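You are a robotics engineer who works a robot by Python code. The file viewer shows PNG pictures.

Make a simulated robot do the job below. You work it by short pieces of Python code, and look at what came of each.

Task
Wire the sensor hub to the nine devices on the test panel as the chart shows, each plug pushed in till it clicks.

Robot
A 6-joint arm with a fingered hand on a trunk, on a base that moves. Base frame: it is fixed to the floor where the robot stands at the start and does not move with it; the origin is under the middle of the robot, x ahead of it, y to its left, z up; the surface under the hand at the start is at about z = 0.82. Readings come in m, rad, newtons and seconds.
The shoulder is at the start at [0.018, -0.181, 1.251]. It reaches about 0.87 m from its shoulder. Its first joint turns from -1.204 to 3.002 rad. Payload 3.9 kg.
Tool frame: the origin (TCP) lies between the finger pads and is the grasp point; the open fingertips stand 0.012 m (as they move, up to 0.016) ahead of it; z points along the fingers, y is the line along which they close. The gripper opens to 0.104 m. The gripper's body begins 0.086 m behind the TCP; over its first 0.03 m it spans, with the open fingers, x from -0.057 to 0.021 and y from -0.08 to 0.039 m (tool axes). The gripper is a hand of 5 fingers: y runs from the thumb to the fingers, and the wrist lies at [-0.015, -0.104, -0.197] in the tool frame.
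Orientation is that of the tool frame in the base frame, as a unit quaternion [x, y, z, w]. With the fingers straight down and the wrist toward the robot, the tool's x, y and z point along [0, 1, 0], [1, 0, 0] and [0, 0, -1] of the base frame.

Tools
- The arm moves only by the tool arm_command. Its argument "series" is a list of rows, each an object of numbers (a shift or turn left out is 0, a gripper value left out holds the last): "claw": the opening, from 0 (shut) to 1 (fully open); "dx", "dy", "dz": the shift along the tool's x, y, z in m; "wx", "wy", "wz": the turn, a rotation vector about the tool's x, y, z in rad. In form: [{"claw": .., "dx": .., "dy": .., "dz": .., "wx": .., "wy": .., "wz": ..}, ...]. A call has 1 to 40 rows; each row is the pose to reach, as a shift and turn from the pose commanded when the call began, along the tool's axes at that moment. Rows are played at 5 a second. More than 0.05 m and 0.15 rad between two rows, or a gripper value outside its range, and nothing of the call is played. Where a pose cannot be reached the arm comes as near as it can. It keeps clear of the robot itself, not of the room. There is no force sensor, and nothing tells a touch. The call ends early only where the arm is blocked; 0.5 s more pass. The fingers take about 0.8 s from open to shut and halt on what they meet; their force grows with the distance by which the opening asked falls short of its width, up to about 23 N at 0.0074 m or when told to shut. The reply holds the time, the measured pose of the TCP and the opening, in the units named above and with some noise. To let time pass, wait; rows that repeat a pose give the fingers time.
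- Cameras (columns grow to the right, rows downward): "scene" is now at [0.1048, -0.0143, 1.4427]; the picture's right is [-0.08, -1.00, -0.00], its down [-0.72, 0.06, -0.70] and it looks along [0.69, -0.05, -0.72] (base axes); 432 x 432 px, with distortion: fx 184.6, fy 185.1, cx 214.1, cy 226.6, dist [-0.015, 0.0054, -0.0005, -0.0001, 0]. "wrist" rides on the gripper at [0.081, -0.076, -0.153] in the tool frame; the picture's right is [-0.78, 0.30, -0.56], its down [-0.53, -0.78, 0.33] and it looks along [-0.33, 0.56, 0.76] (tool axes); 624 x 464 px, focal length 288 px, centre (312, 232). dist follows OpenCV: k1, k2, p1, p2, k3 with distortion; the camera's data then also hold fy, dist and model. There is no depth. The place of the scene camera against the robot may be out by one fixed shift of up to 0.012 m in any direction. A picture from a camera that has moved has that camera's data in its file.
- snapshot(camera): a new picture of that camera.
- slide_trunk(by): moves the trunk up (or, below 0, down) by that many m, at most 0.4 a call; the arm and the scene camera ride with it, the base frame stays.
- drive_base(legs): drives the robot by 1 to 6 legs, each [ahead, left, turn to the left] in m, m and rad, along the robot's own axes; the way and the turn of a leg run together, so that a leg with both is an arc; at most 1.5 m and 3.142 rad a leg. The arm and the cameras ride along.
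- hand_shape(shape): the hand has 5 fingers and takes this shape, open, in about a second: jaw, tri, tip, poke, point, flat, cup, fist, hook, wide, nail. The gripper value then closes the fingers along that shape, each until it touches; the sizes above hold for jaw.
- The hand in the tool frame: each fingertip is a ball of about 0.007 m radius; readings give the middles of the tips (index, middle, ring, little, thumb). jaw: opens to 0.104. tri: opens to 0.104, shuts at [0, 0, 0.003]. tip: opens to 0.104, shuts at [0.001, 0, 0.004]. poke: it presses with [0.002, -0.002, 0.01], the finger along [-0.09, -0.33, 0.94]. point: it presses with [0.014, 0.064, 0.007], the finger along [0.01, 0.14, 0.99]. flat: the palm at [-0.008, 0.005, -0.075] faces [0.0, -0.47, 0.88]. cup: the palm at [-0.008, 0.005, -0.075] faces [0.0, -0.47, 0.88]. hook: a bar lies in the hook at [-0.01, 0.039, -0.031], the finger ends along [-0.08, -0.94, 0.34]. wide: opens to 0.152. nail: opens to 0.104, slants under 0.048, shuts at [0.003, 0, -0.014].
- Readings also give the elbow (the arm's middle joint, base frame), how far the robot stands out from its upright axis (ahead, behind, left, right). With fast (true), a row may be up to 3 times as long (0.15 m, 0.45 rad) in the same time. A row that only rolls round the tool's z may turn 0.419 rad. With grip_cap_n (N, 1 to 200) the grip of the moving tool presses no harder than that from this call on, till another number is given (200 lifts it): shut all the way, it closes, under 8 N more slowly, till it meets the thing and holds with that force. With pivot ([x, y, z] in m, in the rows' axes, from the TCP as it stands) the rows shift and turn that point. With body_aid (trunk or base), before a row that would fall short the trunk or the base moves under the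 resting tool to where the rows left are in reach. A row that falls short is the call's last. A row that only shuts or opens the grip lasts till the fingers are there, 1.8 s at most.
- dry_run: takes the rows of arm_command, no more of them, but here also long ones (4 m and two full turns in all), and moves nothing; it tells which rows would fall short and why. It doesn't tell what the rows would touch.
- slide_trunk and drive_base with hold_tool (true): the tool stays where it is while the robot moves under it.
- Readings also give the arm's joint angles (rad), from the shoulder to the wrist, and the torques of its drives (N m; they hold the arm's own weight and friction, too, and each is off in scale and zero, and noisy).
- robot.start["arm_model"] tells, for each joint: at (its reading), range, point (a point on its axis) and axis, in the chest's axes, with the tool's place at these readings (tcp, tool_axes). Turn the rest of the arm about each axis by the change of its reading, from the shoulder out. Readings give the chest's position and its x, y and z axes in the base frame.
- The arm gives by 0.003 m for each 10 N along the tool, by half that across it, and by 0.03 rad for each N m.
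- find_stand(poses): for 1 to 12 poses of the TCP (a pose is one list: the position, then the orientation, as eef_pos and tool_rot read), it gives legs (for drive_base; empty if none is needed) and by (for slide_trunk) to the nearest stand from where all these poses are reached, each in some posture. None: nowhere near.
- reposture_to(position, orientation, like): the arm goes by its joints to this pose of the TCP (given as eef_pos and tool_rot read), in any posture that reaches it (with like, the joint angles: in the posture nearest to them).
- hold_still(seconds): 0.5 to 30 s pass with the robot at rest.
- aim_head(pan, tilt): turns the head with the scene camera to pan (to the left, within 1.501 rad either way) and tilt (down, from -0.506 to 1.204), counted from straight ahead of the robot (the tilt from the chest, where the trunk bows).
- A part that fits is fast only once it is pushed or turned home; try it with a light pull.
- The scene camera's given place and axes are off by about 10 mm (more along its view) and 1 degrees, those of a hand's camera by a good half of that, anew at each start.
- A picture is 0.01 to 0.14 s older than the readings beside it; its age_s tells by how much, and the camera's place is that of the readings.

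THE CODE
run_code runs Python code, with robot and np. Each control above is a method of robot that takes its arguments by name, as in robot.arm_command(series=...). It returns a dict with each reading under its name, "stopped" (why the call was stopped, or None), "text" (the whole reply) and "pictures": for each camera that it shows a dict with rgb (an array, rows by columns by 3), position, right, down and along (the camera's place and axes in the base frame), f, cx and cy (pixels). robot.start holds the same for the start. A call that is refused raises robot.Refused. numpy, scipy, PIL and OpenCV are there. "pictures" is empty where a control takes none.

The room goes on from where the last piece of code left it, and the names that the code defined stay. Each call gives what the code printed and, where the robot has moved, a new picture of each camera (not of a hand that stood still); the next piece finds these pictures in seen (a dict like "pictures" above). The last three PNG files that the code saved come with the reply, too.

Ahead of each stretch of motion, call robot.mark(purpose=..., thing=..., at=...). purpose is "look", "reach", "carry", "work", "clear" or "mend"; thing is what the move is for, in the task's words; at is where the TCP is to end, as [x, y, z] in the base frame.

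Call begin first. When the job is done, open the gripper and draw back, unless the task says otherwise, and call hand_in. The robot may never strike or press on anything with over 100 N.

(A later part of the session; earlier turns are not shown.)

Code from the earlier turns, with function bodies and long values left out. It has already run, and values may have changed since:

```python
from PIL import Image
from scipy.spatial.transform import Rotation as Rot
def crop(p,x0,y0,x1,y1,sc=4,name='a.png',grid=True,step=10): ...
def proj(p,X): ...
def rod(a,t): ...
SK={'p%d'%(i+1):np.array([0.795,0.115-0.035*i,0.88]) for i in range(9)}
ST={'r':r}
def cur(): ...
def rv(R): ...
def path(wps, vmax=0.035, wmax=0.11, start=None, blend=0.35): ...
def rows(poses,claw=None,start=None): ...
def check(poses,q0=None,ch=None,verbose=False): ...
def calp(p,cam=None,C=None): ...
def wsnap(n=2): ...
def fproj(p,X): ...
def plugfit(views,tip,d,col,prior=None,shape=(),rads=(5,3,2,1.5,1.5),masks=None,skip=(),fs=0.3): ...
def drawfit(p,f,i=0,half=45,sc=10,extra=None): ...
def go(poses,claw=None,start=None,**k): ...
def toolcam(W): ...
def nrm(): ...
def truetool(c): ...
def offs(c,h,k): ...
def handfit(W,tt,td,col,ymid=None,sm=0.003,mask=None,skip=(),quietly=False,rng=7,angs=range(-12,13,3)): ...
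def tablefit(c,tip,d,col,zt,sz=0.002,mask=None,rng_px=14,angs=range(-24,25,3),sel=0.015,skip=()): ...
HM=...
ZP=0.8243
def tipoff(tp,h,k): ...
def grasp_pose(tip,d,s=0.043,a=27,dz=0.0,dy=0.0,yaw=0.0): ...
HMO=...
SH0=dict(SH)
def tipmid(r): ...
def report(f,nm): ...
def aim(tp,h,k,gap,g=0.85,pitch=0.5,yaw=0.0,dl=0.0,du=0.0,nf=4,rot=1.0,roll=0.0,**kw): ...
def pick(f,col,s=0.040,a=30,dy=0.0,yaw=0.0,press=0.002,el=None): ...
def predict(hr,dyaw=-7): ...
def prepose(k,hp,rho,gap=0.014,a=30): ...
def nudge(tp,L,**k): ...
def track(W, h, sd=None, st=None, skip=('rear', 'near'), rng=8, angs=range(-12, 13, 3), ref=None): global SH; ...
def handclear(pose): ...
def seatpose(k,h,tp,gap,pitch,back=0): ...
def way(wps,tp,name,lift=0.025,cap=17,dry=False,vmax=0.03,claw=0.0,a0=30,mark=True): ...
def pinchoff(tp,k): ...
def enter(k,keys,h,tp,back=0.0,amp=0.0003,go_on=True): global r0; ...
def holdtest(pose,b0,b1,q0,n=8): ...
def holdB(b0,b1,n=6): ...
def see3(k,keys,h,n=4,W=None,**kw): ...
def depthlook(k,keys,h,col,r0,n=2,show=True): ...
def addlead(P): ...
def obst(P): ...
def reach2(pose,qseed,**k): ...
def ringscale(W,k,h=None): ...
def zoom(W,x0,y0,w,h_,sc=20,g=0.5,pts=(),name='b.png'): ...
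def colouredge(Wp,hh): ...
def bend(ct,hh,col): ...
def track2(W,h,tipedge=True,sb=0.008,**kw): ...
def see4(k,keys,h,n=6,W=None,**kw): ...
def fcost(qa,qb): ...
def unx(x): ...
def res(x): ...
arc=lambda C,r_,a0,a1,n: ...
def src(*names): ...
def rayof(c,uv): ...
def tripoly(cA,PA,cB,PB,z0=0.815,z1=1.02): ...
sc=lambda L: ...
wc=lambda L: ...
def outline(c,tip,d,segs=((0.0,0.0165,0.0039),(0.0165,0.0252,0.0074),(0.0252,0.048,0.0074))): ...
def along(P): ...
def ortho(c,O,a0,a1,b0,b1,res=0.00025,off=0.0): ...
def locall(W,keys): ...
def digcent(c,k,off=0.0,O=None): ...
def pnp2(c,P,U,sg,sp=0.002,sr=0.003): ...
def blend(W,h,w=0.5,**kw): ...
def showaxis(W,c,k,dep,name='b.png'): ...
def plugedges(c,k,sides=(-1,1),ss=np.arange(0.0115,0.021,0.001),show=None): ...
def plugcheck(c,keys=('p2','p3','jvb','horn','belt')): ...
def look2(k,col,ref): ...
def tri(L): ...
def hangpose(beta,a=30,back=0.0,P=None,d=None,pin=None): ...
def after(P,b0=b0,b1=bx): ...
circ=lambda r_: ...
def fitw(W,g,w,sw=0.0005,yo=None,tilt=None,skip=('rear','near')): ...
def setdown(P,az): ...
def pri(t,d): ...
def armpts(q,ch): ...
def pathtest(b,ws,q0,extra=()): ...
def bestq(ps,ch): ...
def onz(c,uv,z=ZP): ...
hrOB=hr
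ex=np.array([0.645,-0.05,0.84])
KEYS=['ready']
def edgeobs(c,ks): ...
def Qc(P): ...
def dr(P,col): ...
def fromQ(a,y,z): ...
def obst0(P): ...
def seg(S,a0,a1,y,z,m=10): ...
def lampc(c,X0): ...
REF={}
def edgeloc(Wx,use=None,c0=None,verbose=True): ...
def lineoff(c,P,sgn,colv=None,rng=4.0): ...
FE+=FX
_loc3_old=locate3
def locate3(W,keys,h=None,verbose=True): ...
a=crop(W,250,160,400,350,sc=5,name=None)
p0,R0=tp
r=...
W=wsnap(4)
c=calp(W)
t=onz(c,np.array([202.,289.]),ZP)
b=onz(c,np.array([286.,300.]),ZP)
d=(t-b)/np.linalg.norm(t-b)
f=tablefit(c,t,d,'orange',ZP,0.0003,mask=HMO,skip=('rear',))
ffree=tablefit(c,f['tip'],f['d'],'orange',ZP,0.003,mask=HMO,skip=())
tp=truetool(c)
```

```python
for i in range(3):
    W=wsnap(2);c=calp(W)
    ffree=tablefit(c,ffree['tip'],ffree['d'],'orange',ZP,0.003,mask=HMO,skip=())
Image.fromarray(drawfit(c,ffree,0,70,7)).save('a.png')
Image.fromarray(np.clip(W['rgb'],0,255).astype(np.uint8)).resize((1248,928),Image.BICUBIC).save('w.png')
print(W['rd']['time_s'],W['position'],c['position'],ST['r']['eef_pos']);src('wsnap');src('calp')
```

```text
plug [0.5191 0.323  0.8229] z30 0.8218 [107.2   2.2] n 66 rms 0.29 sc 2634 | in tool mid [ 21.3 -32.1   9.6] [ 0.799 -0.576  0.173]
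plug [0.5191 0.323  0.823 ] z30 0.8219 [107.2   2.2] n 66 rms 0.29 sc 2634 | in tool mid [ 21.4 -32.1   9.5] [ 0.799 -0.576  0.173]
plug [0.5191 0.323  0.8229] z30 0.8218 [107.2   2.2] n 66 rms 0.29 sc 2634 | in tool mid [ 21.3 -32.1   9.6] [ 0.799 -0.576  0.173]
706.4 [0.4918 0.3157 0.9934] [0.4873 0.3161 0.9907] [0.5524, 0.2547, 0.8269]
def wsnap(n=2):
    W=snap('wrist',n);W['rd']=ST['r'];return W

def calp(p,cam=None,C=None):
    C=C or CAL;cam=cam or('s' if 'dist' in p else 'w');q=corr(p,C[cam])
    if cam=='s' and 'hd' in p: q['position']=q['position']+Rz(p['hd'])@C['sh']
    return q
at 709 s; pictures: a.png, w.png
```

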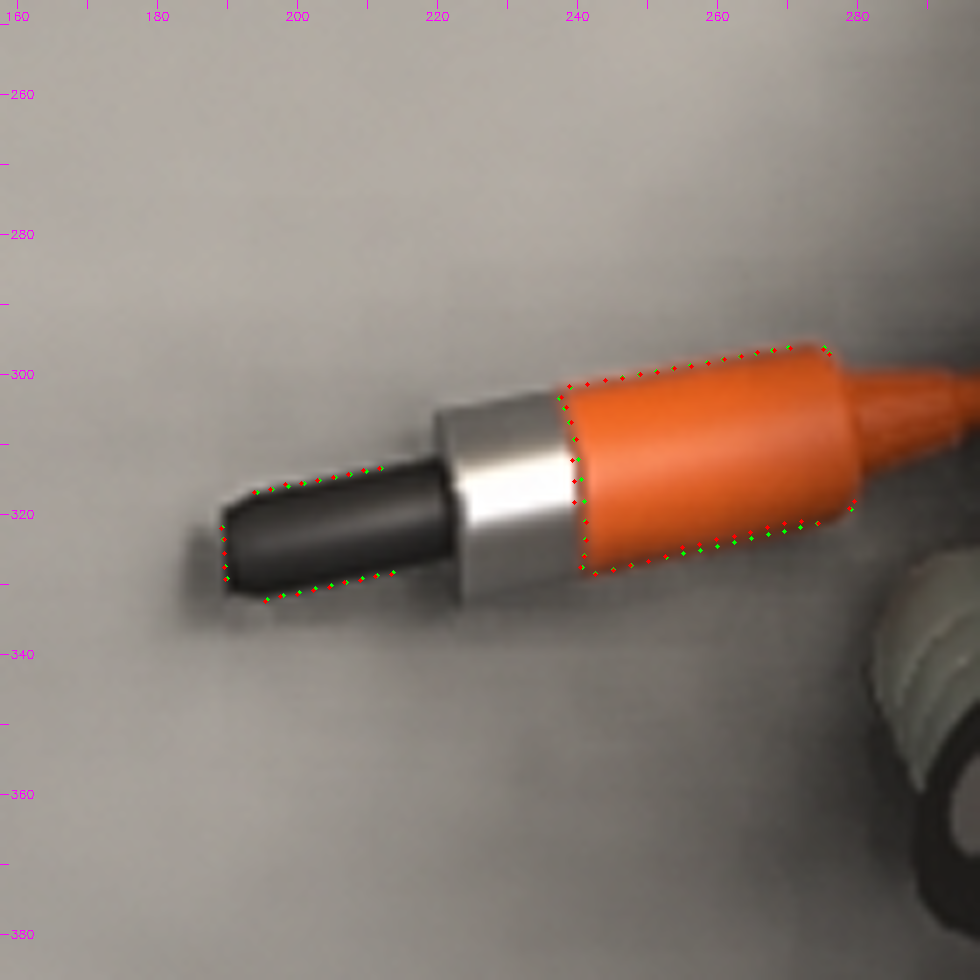

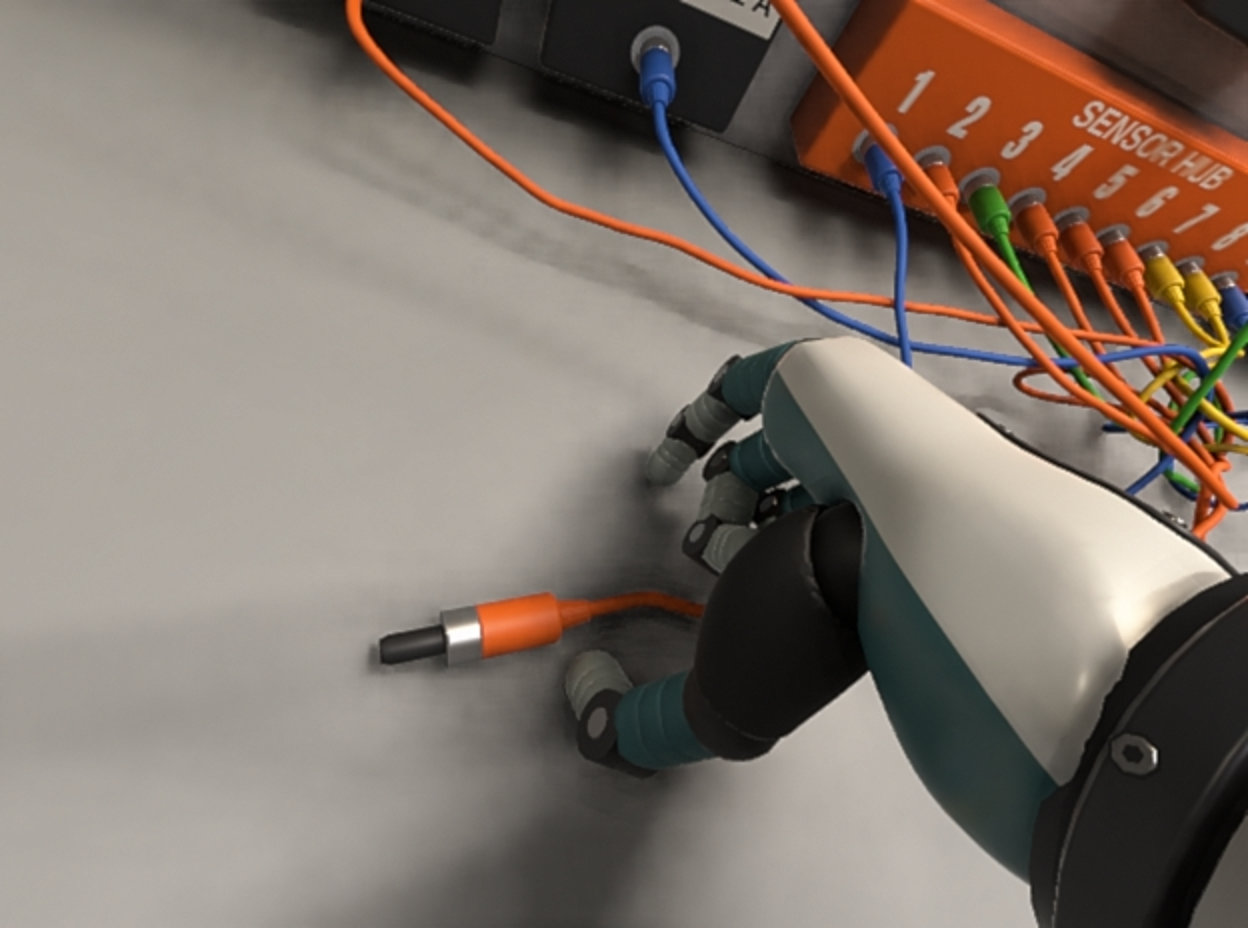

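```python
f=tablefit(c,ffree['tip'],ffree['d'],'orange',ZP,0.0003,mask=HMO,skip=('rear',))
tp=truetool(c);d=f['d']*[1,1,0];d/=np.linalg.norm(d);tip=f['tip'].copy();tip[2]=ZP
gp,gR=grasp_pose(tip,d,s=0.039,a=32);hov=(gp+[0,0,0.024],gR)
mid=(0.75*tp[0]+0.25*hov[0],tp[1]@Rot.from_rotvec(0.2*rv(tp[1].T@gR)).as_matrix());mid[0][2]=tp[0][2]+0.018
PP=path([mid,hov],vmax=0.02,wmax=0.12,start=tp);print(len(PP),check(PP),check([(gp,gR)]));assert check(PP)['ok']
robot.mark(purpose='reach',thing='orange plug of the port 6 lead',at=gp.tolist())
cl=np.interp(np.arange(len(PP)),[0,1,len(PP)-2],[0.6,0.55,0.22])
r=go(PP,claw=cl,start=tp)
W=wsnap(4);c=calp(W);SH=dict(SH0)
f=tablefit(c,f['tip'],f['d'],'orange',ZP,0.0003,mask=HMO,skip=('rear',));Image.fromarray(drawfit(c,f,0,70,7)).save('a.png')
ffree=tablefit(c,f['tip'],f['d'],'orange',ZP,0.003,mask=HMO,skip=('rear',));print(r['fingertips'])
```

```text
plug [0.5189 0.323  0.8242] z30 0.8241 [106.7   0.3] n 62 rms 0.32 sc 2634 | in tool mid [ 21.8 -32.6   7.1] [ 0.796 -0.569  0.207]
8 {'ok': True, 'marg': np.float64(0.49), 'step': np.float64(0.18), 'arm': np.float64(0.13), 'hand': np.float64(0.025), 'q': array([-0.26,  0.55,  0.  ,  1.8 ,  1.02, -0.8 ,  0.11])} {'ok': True, 'marg': np.float64(0.49), 'step': np.float64(1.11), 'arm': np.float64(0.106), 'hand': np.float64(0.001), 'q': array([-0.23,  0.51,  0.  ,  1.72,  1.04, -0.79,  0.03])}
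go n=8 err mm [ 0.5 -1.7 -3.1] rot [-3.  0. -2.] t 710.7 stop None p [0.5303, 0.2918, 0.8419] gap 0.0247 q [-0.26, 0.539, 0.0, 1.82, 0.991, -0.815, 0.14] base [0.0895, 0.43, 0.308]
plug [0.5188 0.3235 0.8246] z30 0.8244 [106.5   0.3] n 53 rms 0.18 sc 2324 | in tool mid [-11.5  -2.3  11.9] [0.85  0.003 0.528]
plug [0.5185 0.3231 0.8257] z30 0.8259 [106.1  -0.4] n 53 rms 0.18 sc 2333 | in tool mid [-10.9  -3.   10.4] [0.844 0.009 0.537]
[[0.0034, 0.0175, -0.0141], [-0.0084, -0.0042, -0.0484], [-0.025, -0.0064, -0.0561], [-0.0358, -0.0076, -0.0614], [0.0019, -0.0197, -0.0158]]
at 711 s; pictures: scene, wrist, a.png
```

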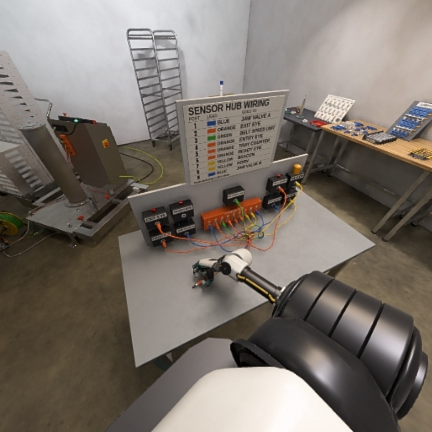

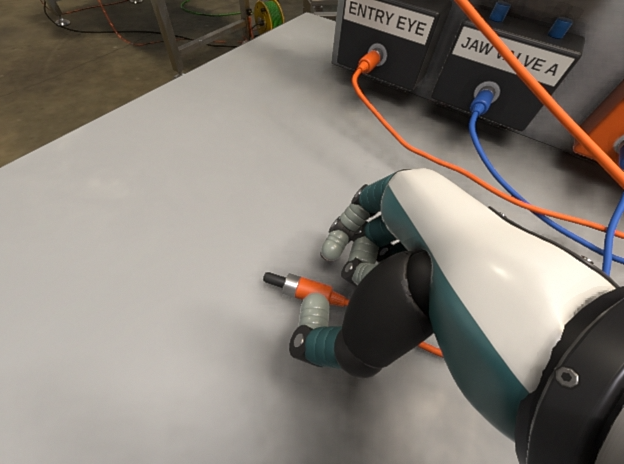

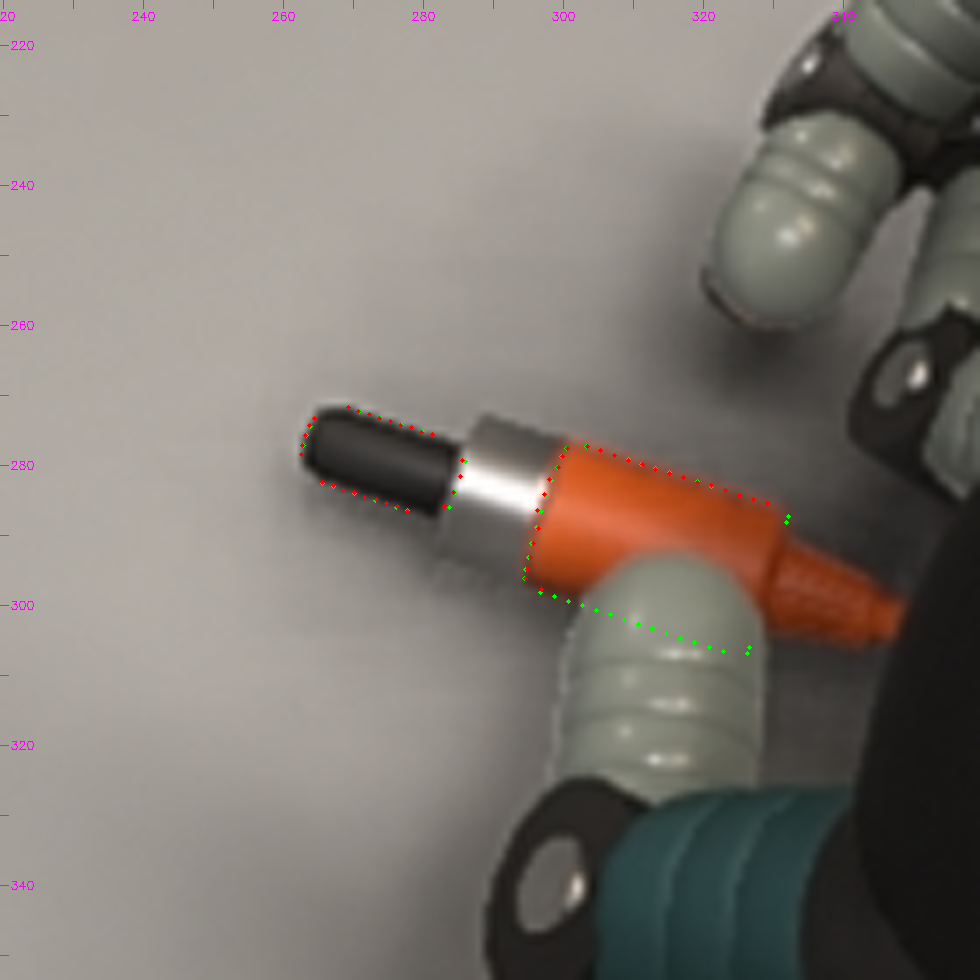

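```python
hr,tp=pick(f,'orange',s=0.039,a=31,press=0.001,el=-0.3)
print(ST['r']['finger_gap'],tp[0],gp)
W=wsnap(4);hf=handfit(W,hr['tip'],hr['d'],'orange',skip=('rear','near'));hf['fm']=tipmid(ST['r']);report(hf,'free')
```

```text
go n=6 err mm [ 0.4 -0.8 -0.8] rot [2. 3. 2.] t 712.2 stop None p [0.5303, 0.2912, 0.8147] gap 0.0227 q [-0.239, 0.487, 0.0, 1.742, 0.976, -0.799, 0.056] base [0.0895, 0.43, 0.308]
  tips [0.0024, 0.0191, -0.0134] [0.0021, -0.0192, -0.0147] tq [4.16, 7.71, -0.09, 5.4, -0.44, 0.42, 0.08]
  F [-1.  -0.  -0.9]
closed gap 0.0098 [0.003, 0.0113, -0.0133] [0.003, -0.0138, -0.0157]
in hand tip [38.3 -2.9  3.2] mid [  3.5  -2.8 -12. ] yaw -0.3 tilt 23.5 n 52 rms 0.22 sd 0.48
ref tip [55.3 -2.5 20.8] s 63.0 axis-tips [-1.7 -1.6  2.8] yaw 0.3 tilt 31.0 n 29 rms 0.36 sd [2.63 1.23 1.56]
  shape {'s1': 40.19, 's2': 49.09, 'rb': 8.75, 'rp': 4.05}
0.0098 [0.531  0.2907 0.8139] [0.5308 0.2901 0.8148]
in hand tip [55.  -0.7 16. ] mid [22.4 -2.7 -3.6] yaw 3.1 tilt 31.0 n 1 rms 0.00 sd 20.91
free tip [55.  -0.7 16. ] s 60.2 axis-tips [ 0.5 -2.6 -0.5] yaw 3.1 tilt 31.0 n 1 rms 0.00 sd [36.52 29.18 20.91]
at 714 s; pictures: scene, wrist, a.png
```

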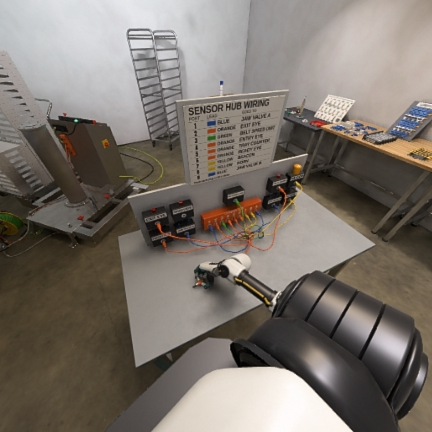

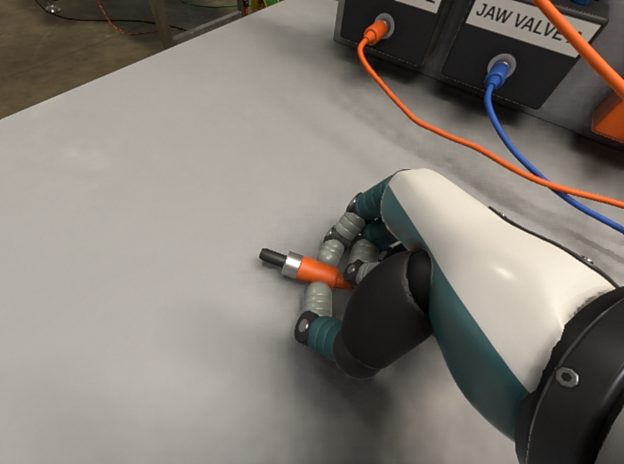

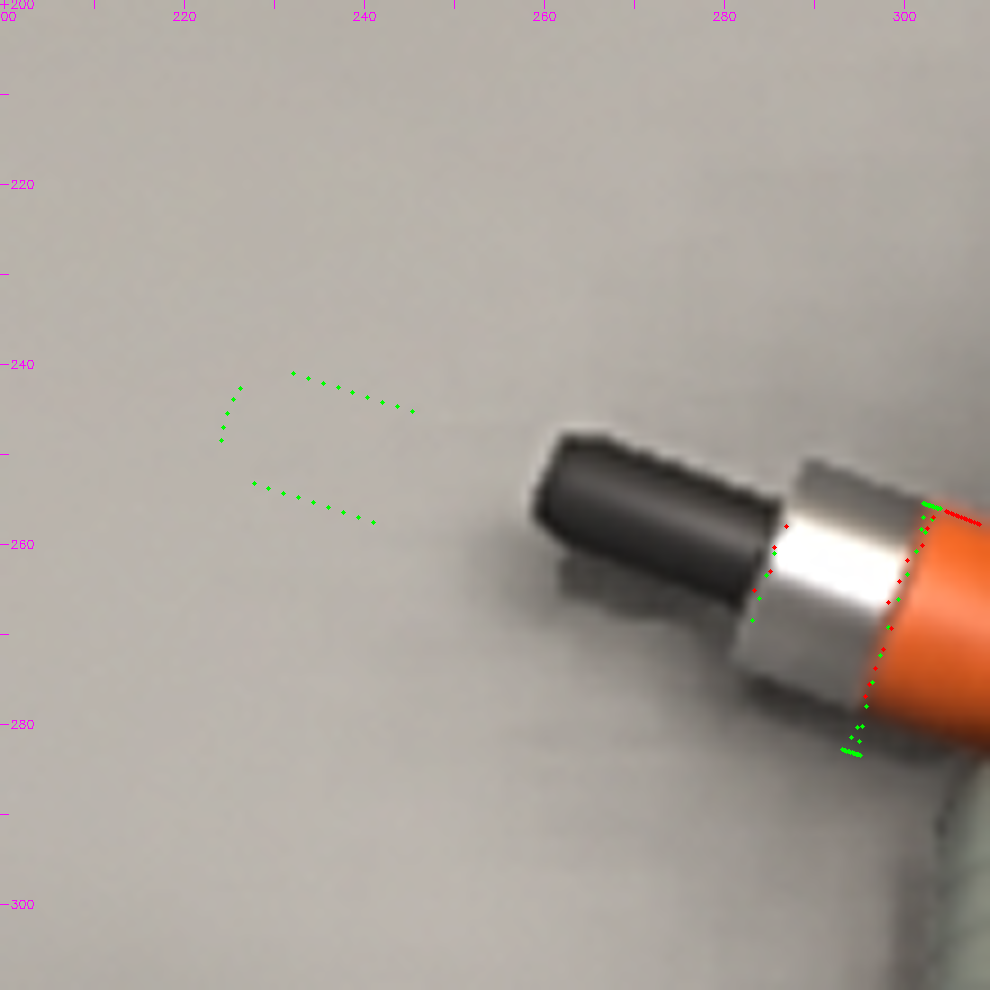

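```python
SH=dict(SH0);W=wsnap(8);WG=W
hf=handfit(W,np.array([0.0383,-0.0029,0.0032]),np.array([0.917,-0.005,0.399]),'orange',skip=('rear','near'));hf['fm']=tipmid(ST['r']);report(hf,'free')
hf2=handfit(W,hf['tip'],hf['d'],'orange');hf2['fm']=tipmid(ST['r']);report(hf2,'free all')
ct=toolcam(W);tp=truetool(calp(W))
for x in(hf,hf2): print('world tip z %.4f mid z %.4f el %.1f'%((tp[0]+tp[1]@x['tip'])[2],(tp[0]+tp[1]@x['mid'])[2],np.degrees(np.arcsin((tp[1]@x['d'])[2]))),'bend',np.degrees(bend(ct,x,'orange')[:2]).round(1))
print('tips z',[(tp[0]+tp[1]@np.array(ST['r']['fingertips'][i]))[2].round(4) for i in(0,4)])
up_=tp[1].T@np.array([0,0,1.])
for el in(0,3,6):
    g_=plugfit([ct],hf['tip'],hf['d'],'orange',prior=lambda t,d:[(d@up_-np.radians(el))/0.002],rads=(1.5,1.5),masks=[HM],skip=('rear','near'));g_['fm']=hf['fm'];report(g_,'el %d'%el);print('   z30 %.4f'%(tp[0]+tp[1]@(g_['tip']-0.03*g_['d']))[2],'bend',np.degrees(bend(ct,g_,'orange')[:2]).round(1))
Image.fromarray(drawfit(ct,hf2,0,60,9)).save('a.png')
```

```text
in hand tip [38.3 -2.9  3.2] mid [  3.5  -2.7 -12. ] yaw -0.3 tilt 23.5 n 52 rms 0.25 sd 0.48
free tip [38.3 -2.9  3.2] s 39.4 axis-tips [-0.9 -1.5  2. ] yaw -0.3 tilt 23.5 n 52 rms 0.25 sd [0.15 0.25 0.48]
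in hand tip [38.3 -2.7  3.6] mid [  3.2  -2.2 -11. ] yaw -0.8 tilt 22.5 n 53 rms 0.27 sd 0.41
free all tip [38.3 -2.7  3.6] s 39.5 axis-tips [-1.2 -0.9  3. ] yaw -0.8 tilt 22.5 n 53 rms 0.27 sd [0.14 0.21 0.41]
world tip z 0.8308 mid z 0.8259 el 7.3 bend [ 2.1 -0.6]
world tip z 0.8304 mid z 0.8249 el 8.2 bend [ 2.1 -1.6]
tips z [np.float64(0.8268), np.float64(0.8289)]
el 0 tip [38.7 -4.3  0.2] s 37.9 axis-tips [ 3.2 -5.8 -4.6] yaw 4.1 tilt 30.7 n 52 rms 0.29 sd [0.17 0.25 0.47]
   z30 0.8335 bend [2.  7.6]
el 3 tip [38.5 -3.7  1.6] s 38.8 axis-tips [ 1.2 -3.9 -1.9] yaw 2.3 tilt 27.7 n 52 rms 0.25 sd [0.16 0.23 0.44]
   z30 0.8306 bend [2.1 4.3]
el 6 tip [38.3 -3.1  2.8] s 39.3 axis-tips [-0.4 -2.2  0.8] yaw 0.5 tilt 24.7 n 52 rms 0.24 sd [0.15 0.22 0.41]
   z30 0.8280 bend [2.1 0.9]
at 714 s; pictures: a.png
```

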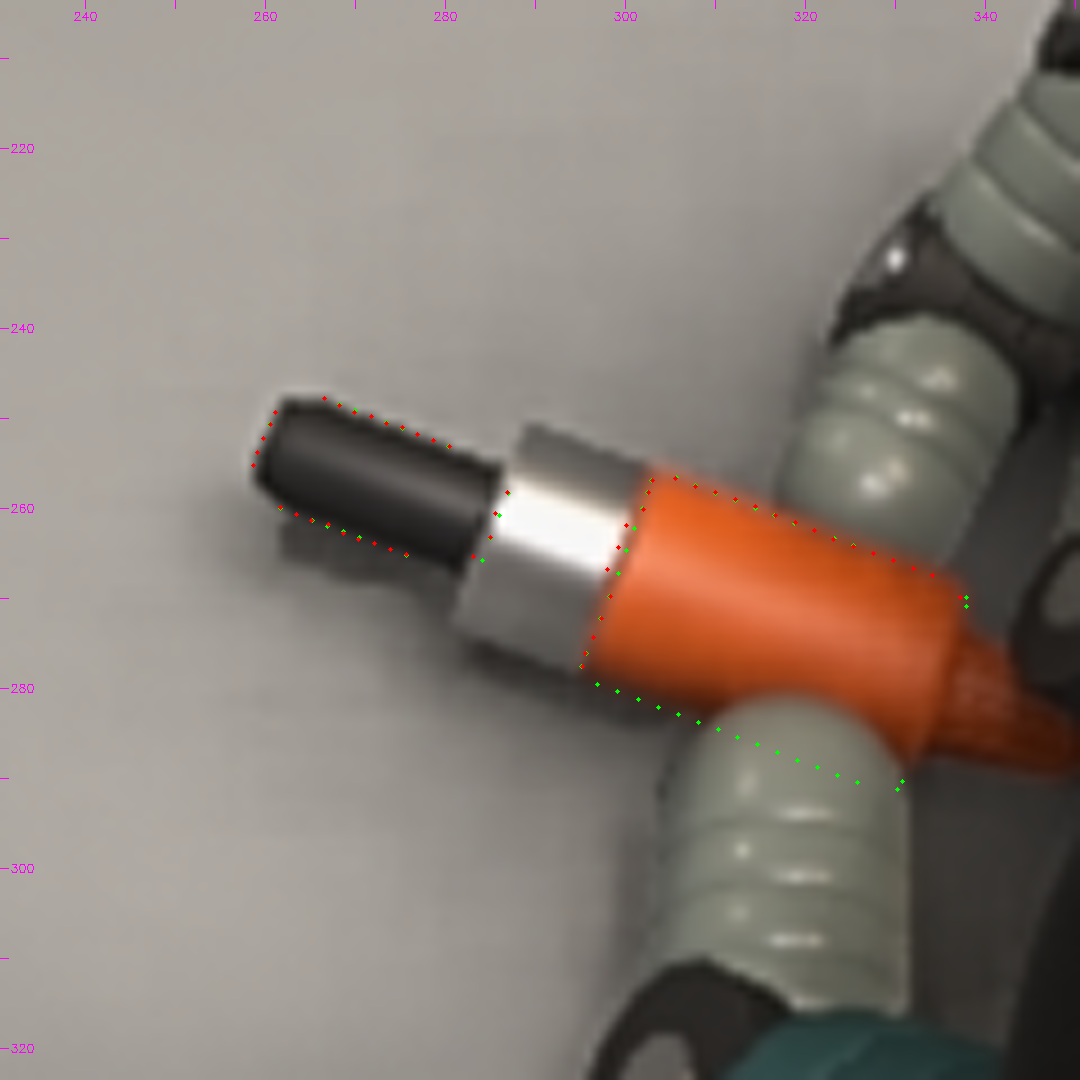

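```python
hr=dict(hf);hr['tip']=0.5*(hf['tip']+hf2['tip']);d_=hf['d']+hf2['d'];hr['d']=d_/np.linalg.norm(d_);hr['mid']=hr['tip']-0.038*hr['d'];hr['col']='orange';hr['sh']=dict(SH0);hr['fm']=tipmid(ST['r']);report(hr,'ref')
hp=predict(hr,-7);hp['d']=rod(np.array([0,1.,0]),np.radians(2))@hp['d'];hp['tip']=hr['tip']-0.04*hr['d']+0.04*hp['d']-[0.001,0,0];print(hp['tip'],hp['d'])
pp=prepose('ready',hp,26,0.033)
wpsC=[((0.555,0.298,0.915),96,4,8),((0.60,0.308,0.99),70,3,16),((0.655,0.296,1.002),35,0,22),pp]
PP=way(wpsC,tp,'x',lift=0.025,dry=True)
for p,R in PP[::2]:
    d=R@hr['d'];b=p+R@(hr['tip']-0.062*hr['d']);v=ex-b
    print(p.round(3),'tip',(p+R@hr['tip']).round(3),'az %.0f pitch %.0f'%(np.degrees(np.arctan2(d[1],d[0])),np.degrees(np.arcsin(d[2]))),'L %.3f'%np.linalg.norm(v),handclear((p,R)).min())
print(check([prepose('ready',hp,26,-0.018)],q0=check(PP)['q']))
dr_=robot.dry_run(series=rows(PP,0.0,tp))['text'];print(dr_);assert 'every row' in dr_
robot.mark(purpose='carry',thing='orange plug of the port 6 lead, to the ready eye',at=pp[0].tolist())
r=way(wpsC,tp,'x',lift=0.025,cap=17,mark=False);print(r['fingertips'])
W=wsnap(10);W32b=W;h2=track2(W,hp);c=_loc3_old(W,KEYS,h2);tp=offs(c,h2,'ready')
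gt=track(W,h2,st=0.006);offs(c,gt,'ready')
gf=handfit(W,gt['tip'],gt['d'],'orange');offs(c,gf,'ready')
ce=edgeloc(W);offs(ce,gt,'ready')
Image.fromarray(drawfit(gt['cW'],gt,0,55,9)).save('a.png')
```

```text
ref tip [38.3 -2.8  3.4] s 39.5 axis-tips [-1.1 -1.2  2.5] yaw -0.5 tilt 23.0 n 52 rms 0.25 sd [0.15 0.25 0.48]
[ 0.0375 -0.0073  0.002 ] [ 0.9267 -0.1219  0.3556]
19 {'ok': True, 'marg': np.float64(0.23), 'step': np.float64(0.16), 'arm': np.float64(0.13), 'hand': np.float64(0.046), 'q': array([ 0.52,  0.18,  0.  ,  1.41, -0.14, -1.78,  2.04])} q2max 0.58
[0.531 0.29  0.829] tip [0.518 0.323 0.845] az 107 pitch 8 L 0.332 0.017
[0.54  0.296 0.881] tip [0.531 0.329 0.899] az 102 pitch 10 L 0.338 0.065
[0.564 0.305 0.918] tip [0.564 0.338 0.937] az 91 pitch 11 L 0.348 0.064
[0.587 0.312 0.963] tip [0.595 0.345 0.981] az 77 pitch 10 L 0.366 0.056
[0.612 0.309 0.985] tip [0.629 0.338 1.003] az 62 pitch 10 L 0.371 0.059
[0.636 0.304 0.992] tip [0.661 0.328 1.009] az 47 pitch 9 L 0.370 0.062
[0.659 0.299 0.991] tip [0.69  0.315 1.007] az 32 pitch 7 L 0.369 0.062
[0.683 0.289 0.985] tip [0.718 0.297 0.999] az 18 pitch 3 L 0.364 0.06
[0.705 0.271 0.978] tip [0.742 0.271 0.988] az 4 pitch -2 L 0.352 0.062
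[0.715 0.259 0.975] tip [0.752 0.254 0.984] az -4 pitch -4 L 0.345 0.057
{'ok': True, 'marg': np.float64(0.36), 'step': np.float64(0.29), 'arm': np.float64(0.082), 'hand': np.float64(0.009), 'q': array([ 0.69,  0.18,  0.  ,  1.12, -0.15, -1.65,  2.03])}
every row is in reach
fingertips at the last pose, as now bent (base frame): [[0.711, 0.243, 0.984], [0.688, 0.245, 1.019], [0.67, 0.249, 1.023], [0.658, 0.25, 1.025], [0.713, 0.264, 0.996]]
19 {'ok': True, 'marg': np.float64(0.23), 'step': np.float64(0.16), 'arm': np.float64(0.13), 'hand': np.float64(0.046), 'q': array([ 0.52,  0.18,  0.  ,  1.41, -0.14, -1.78,  2.04])} q2max 0.58
go n=19 err mm [-0.4  2.1 -0.5] rot [-3.  2. -2.] t 718.3 stop None p [0.7159, 0.2573, 0.9751] gap 0.0072 q [0.52, 0.176, 0.0, 1.431, -0.147, -1.789, 2.042] base [0.0895, 0.43, 0.308]
[[0.0047, 0.0116, -0.0119], [-0.0091, -0.0027, -0.0594], [-0.025, -0.0033, -0.066], [-0.0372, -0.0063, -0.0698], [0.0016, -0.0125, -0.0151]]
track tip [38.3 -8.8  3. ] s 39.5 axis-tips [-1.  -2.2  1.6] yaw -8.9 tilt 22.3 n 47 rms 0.22 sd [0.17 0.19 0.35]
   tip off ref plane: free -0.4 used -0.4 (tip edges 5)
  with bend -6.0 (sd 0.04, bias 1.6) tip [38.4 -8.9  2.7] s 39.6 axis-tips [-1.1 -2.1  1.8] yaw -9.2 tilt 21.7 n 47 rms 0.23 sd [0.11 0.15 0.28]
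rings {'ready': 0.0} e [ 0.7 -0.4  0.3  0.1  0.3  0. ] sd z 1.9
tip vs ready: gap 31.3 left -3.5 up -0.4 | axis yaw 2.4 pitch 0.7
track tip [38.3 -8.8  3. ] s 39.5 axis-tips [-1.  -2.2  1.6] yaw -8.9 tilt 22.3 n 47 rms 0.22 sd [0.17 0.19 0.35]
   tip off ref plane: free -0.4 used -0.4 (tip edges 5)
tip vs ready: gap 31.3 left -3.6 up -0.7 | axis yaw 2.4 pitch 0.0
in hand tip [38.3 -8.7  3.3] mid [ 3.1 -1.9 -9.4] yaw -10.2 tilt 19.8 n 52 rms 0.23 sd 0.41
tip vs ready: gap 31.2 left -3.5 up -1.0 | axis yaw 2.5 pitch 2.8
edges {'boxR': 0.01, 'boxL': -0.04, 'p1R': 0.14, 'p2R': 0.06, 'p3R': -0.12, 'p4R': 0.04, 'p5R': -0.12, 'entryR': 0.11, 'entryL': -0.03, 'p1F': -0.04, 'p2F': 0.02, 'p3F': -0.04, 'p4F': 0.07} e [ 1.2  0.2  0.7  1.4 -2.6  0.7] sd [0.48 0.18 0.15 0.56 1.71 1.15]
  lamp check []
tip vs ready: gap 31.4 left -3.3 up -1.1 | axis yaw 2.4 pitch 0.2
at 718 s; pictures: scene, wrist, a.png
```

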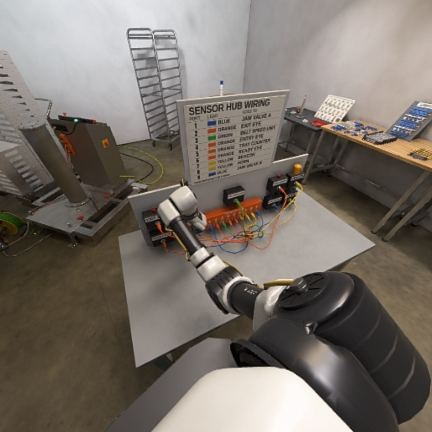

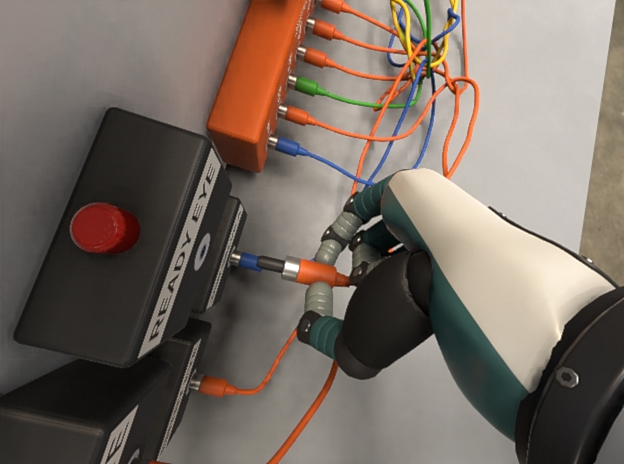

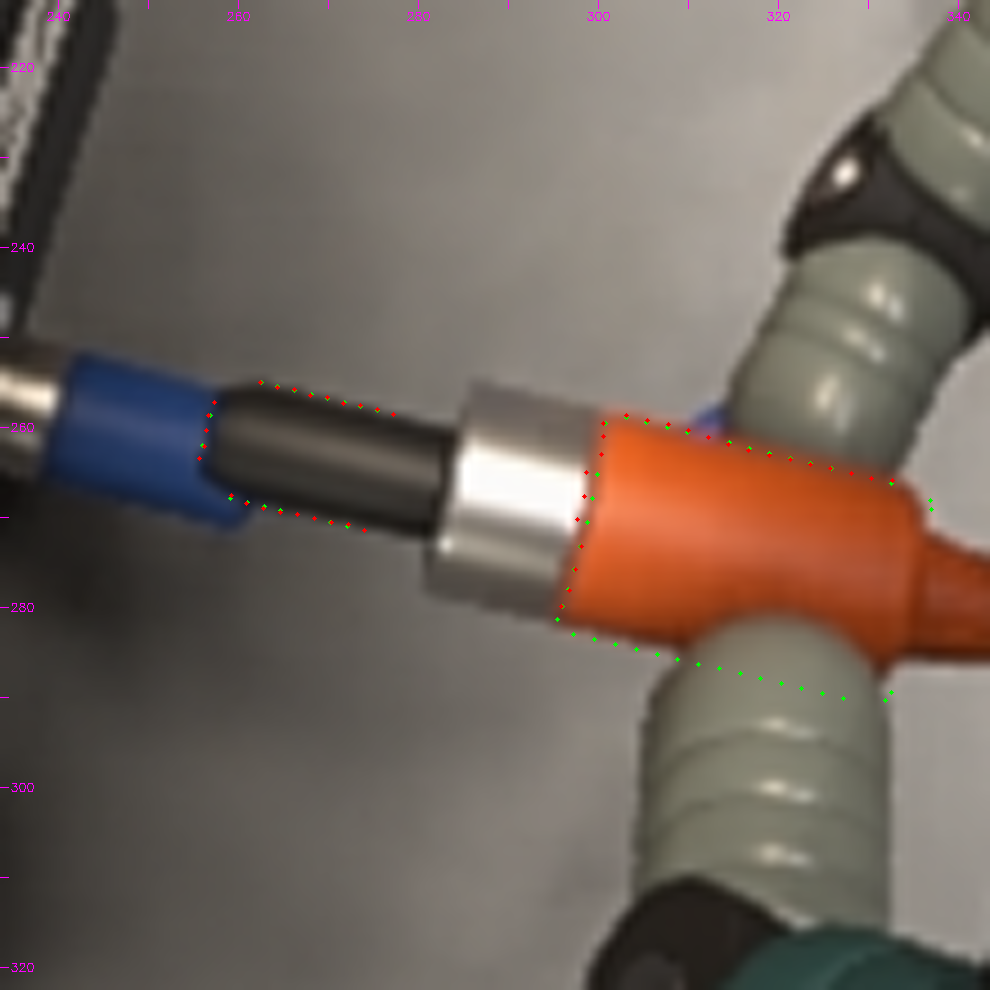

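```python
c32b=c
for nm,P,sg,cv_ in FE:
    uv=fproj(c32b,P)
    if uv.min()>6:
        o=lineoff(c32b,P,sg,cv_);print(nm,'%.2f -> %.2f'%(REF[nm],o[:,0].mean()),end=' | ');REF[nm]=o[:,0].mean()
    else: REF[nm]=None
FE=[x for x in FE if REF[x[0]] is not None];print()
h=dict(gt);h['tip']=0.6*gt['tip']+0.2*h2['tip']+0.2*gf['tip'];d_=0.6*gt['d']+0.2*h2['d']+0.2*gf['d'];h['d']=d_/np.linalg.norm(d_);h['mid']=h['tip']-0.038*h['d'];h32=dict(h)
tp=offs(c,h,'ready');print(check([seatpose('ready',h,tp,-0.018,1.5,4)]))
aim(tp,h,'ready',0.005,g=0.97,pitch=1.0,du=0.0004,nf=5)
W=wsnap(10);W5=W
a=crop(W32b,245,230,355,300,sc=10,name=None);b=crop(W,245,230,355,300,sc=10,name=None)
Image.fromarray(np.vstack([a,b])).save('b.png')
c=edgeloc(W);tp=offs(c,h,'ready')
hh=track2(W,h,tipedge=False);offs(c,hh,'ready')
gt5=track(W,h,st=0.006);offs(c,gt5,'ready')
cr=_loc3_old(W,KEYS,gt5);offs(cr,gt5,'ready')
Image.fromarray(drawfit(gt5['cW'],gt5,0,55,9,extra=[proj(c,SK['ready'])])).save('a.png')
```

```text
boxR -0.02 -> -0.85 | boxL 0.21 -> -0.42 | p1R -0.24 -> -0.43 | p2R -0.42 -> -0.70 | p3R -0.43 -> -0.89 | p4R -0.60 -> -0.92 | p5R -0.65 -> -1.12 | entryR -0.01 -> 0.02 | entryL -0.44 -> -0.52 | p1F -0.10 -> -0.37 | p2F -0.09 -> -0.40 | p3F -0.27 -> -0.55 | p4F -0.22 -> -0.37 | 
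tip vs ready: gap 31.3 left -3.5 up -0.7 | axis yaw 2.4 pitch 0.7
{'ok': True, 'marg': np.float64(0.39), 'step': np.float64(0.24), 'arm': np.float64(0.097), 'hand': np.float64(0.023), 'q': array([ 0.64,  0.16,  0.  ,  1.19, -0.2 , -1.62,  2.13])}
min hand clear 0.031 seated 0.008
go n=6 err mm [ 0.8 -3.4 -1.5] rot [ 2. -4.  0.] t 719.8 stop None p [0.7415, 0.2631, 0.9764] gap 0.0072 q [0.607, 0.155, 0.0, 1.29, -0.182, -1.738, 2.082] base [0.0895, 0.43, 0.308]
  tips [0.0047, 0.0116, -0.0119] [0.0016, -0.0125, -0.0151]
edges {'boxR': -0.0, 'boxL': 0.01, 'p1R': -0.05, 'p2R': -0.02, 'p3R': 0.1, 'p4R': -0.03, 'p5R': 0.02, 'entryR': -0.09, 'entryL': 0.07, 'p1F': -0.0, 'p2F': 0.04, 'p3F': -0.01, 'p4F': -0.02} e [ 1.4 -0.9  0.1  1.5  2.1 -0.3] sd [0.51 0.15 0.11 0.52 1.77 1.09]
  lamp check []
tip vs ready: gap 6.0 left 1.0 up 1.5 | axis yaw -0.1 pitch 1.1
track tip [37.8 -8.1  3.6] s 39.3 axis-tips [-1.  -2.3  1.5] yaw -7.9 tilt 23.6 n 34 rms 0.36 sd [0.78 0.8  1.34]
   tip off ref plane: free 0.8 used 0.4 (tip edges 0)
  with bend -5.4 (sd 0.04, bias 1.6) tip [38.4 -8.7  2.7] s 39.5 axis-tips [-1.  -2.3  1.6] yaw -8.7 tilt 22.1 n 35 rms 0.40 sd [0.18 0.21 0.38]
tip vs ready: gap 6.0 left 0.8 up 1.7 | axis yaw -0.4 pitch 0.6
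track tip [37.9 -8.2  3.5] s 39.4 axis-tips [-1.  -2.3  1.6] yaw -8.0 tilt 23.4 n 39 rms 0.34 sd [0.16 0.21 0.37]
   tip off ref plane: free 0.3 used 0.3 (tip edges 5)
tip vs ready: gap 6.2 left 0.8 up 0.7 | axis yaw -0.4 pitch -0.9
rings {'ready': 0.0} e [ 1.4 -0.7  0.4  0.3  0.6  0. ] sd z 2.0
tip vs ready: gap 6.1 left 1.2 up 0.4 | axis yaw -0.4 pitch -0.8
at 720 s; pictures: scene, wrist, b.png, a.png
```

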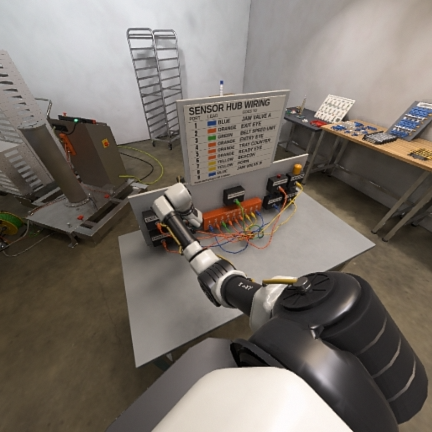

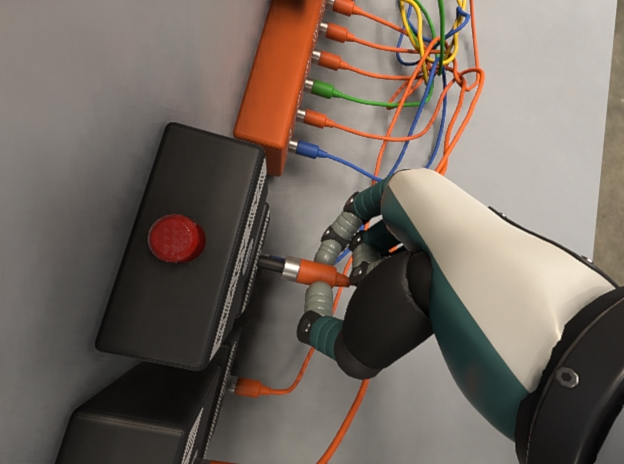

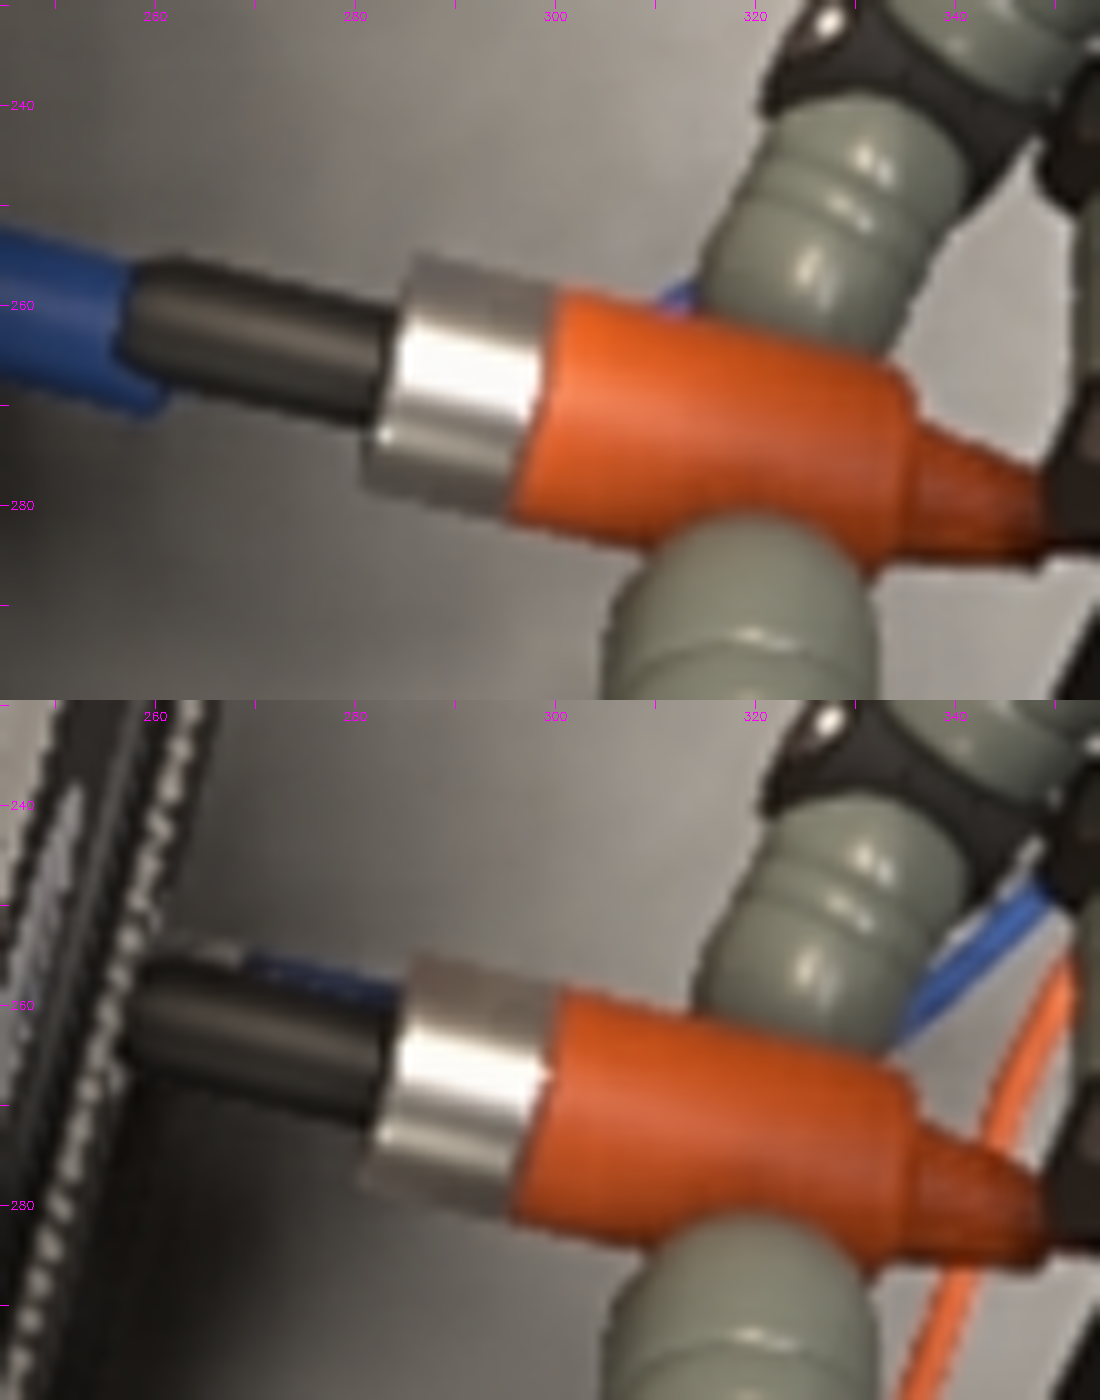

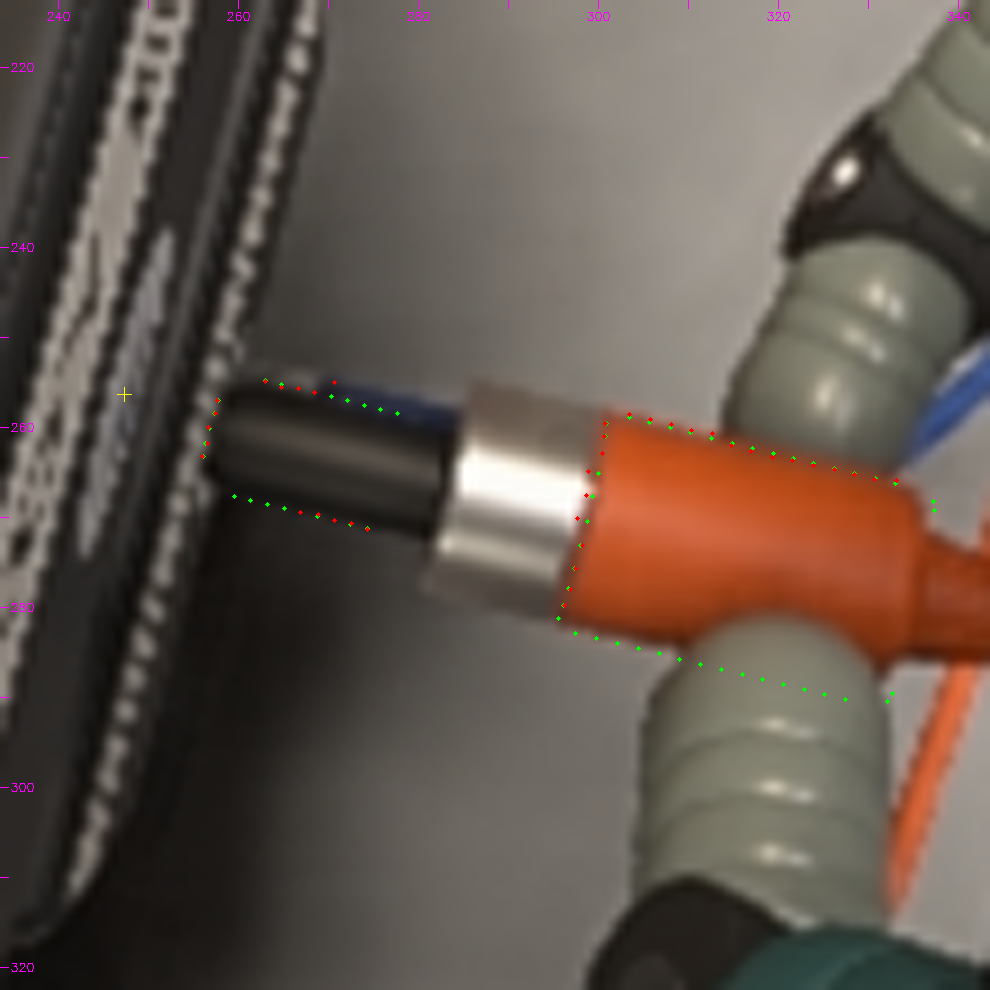

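```python
h=dict(h32);h['tip']=h32['tip']+tp[1].T@np.array([0,0,-0.0007]);h['d']=(h['tip']-h32['mid'])/np.linalg.norm(h['tip']-h32['mid']);h['mid']=h['tip']-0.038*h['d'];tp=offs(c,h,'ready')
o=tipoff(tp,h,'ready')*1e3
robot.mark(purpose='work',thing='orange plug into the ready eye',at=(tp[0]+0.022*nrm()).tolist())
nudge(tp,[(2,-0.6*o[1],-0.6*o[2]),(3.8,-0.9*o[1],-0.9*o[2]),(3.8,-0.9*o[1],-0.9*o[2])])
W=wsnap(8);c=edgeloc(W);tp=offs(c,h,'ready')
cr=_loc3_old(W,KEYS,h);offs(cr,h,'ready')
a=crop(W32b,245,230,355,300,sc=10,name=None);b=crop(W,245,230,355,300,sc=10,name=None)
Image.fromarray(np.vstack([a,b])).save('b.png')
```

```text
tip vs ready: gap 6.0 left 1.0 up 0.8 | axis yaw -0.1 pitch 0.1
go n=3 err mm [ 0.6 -3.4  0.3] rot [-0. -1. -1.] t 720.5 stop None p [0.7445, 0.2634, 0.975] gap 0.0072 q [0.616, 0.157, 0.0, 1.271, -0.18, -1.728, 2.082] base [0.0895, 0.43, 0.308]
  tips [0.0047, 0.0116, -0.0119] [0.0016, -0.0125, -0.0151]
edges {'boxR': -0.01, 'boxL': 0.0, 'p1R': 0.01, 'p2R': -0.01, 'p3R': 0.1, 'p4R': -0.06, 'p5R': -0.0, 'entryR': -0.07, 'entryL': 0.05, 'p1F': -0.07, 'p2F': 0.09, 'p3F': 0.07, 'p4F': -0.09} e [ 1.1 -0.9 -1.3  1.   1.3 -1.2] sd [0.49 0.15 0.1  0.5  1.71 1.21]
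  lamp check []
tip vs ready: gap 2.9 left 0.2 up -0.4 | axis yaw -0.1 pitch 0.2
rings {'ready': 0.0} e [ 0.9 -0.9  0.3  0.4  0.4  0. ] sd z 2.0
tip vs ready: gap 2.7 left 0.0 up -2.0 | axis yaw -0.2 pitch 0.2
at 721 s; pictures: scene, wrist, b.png
```

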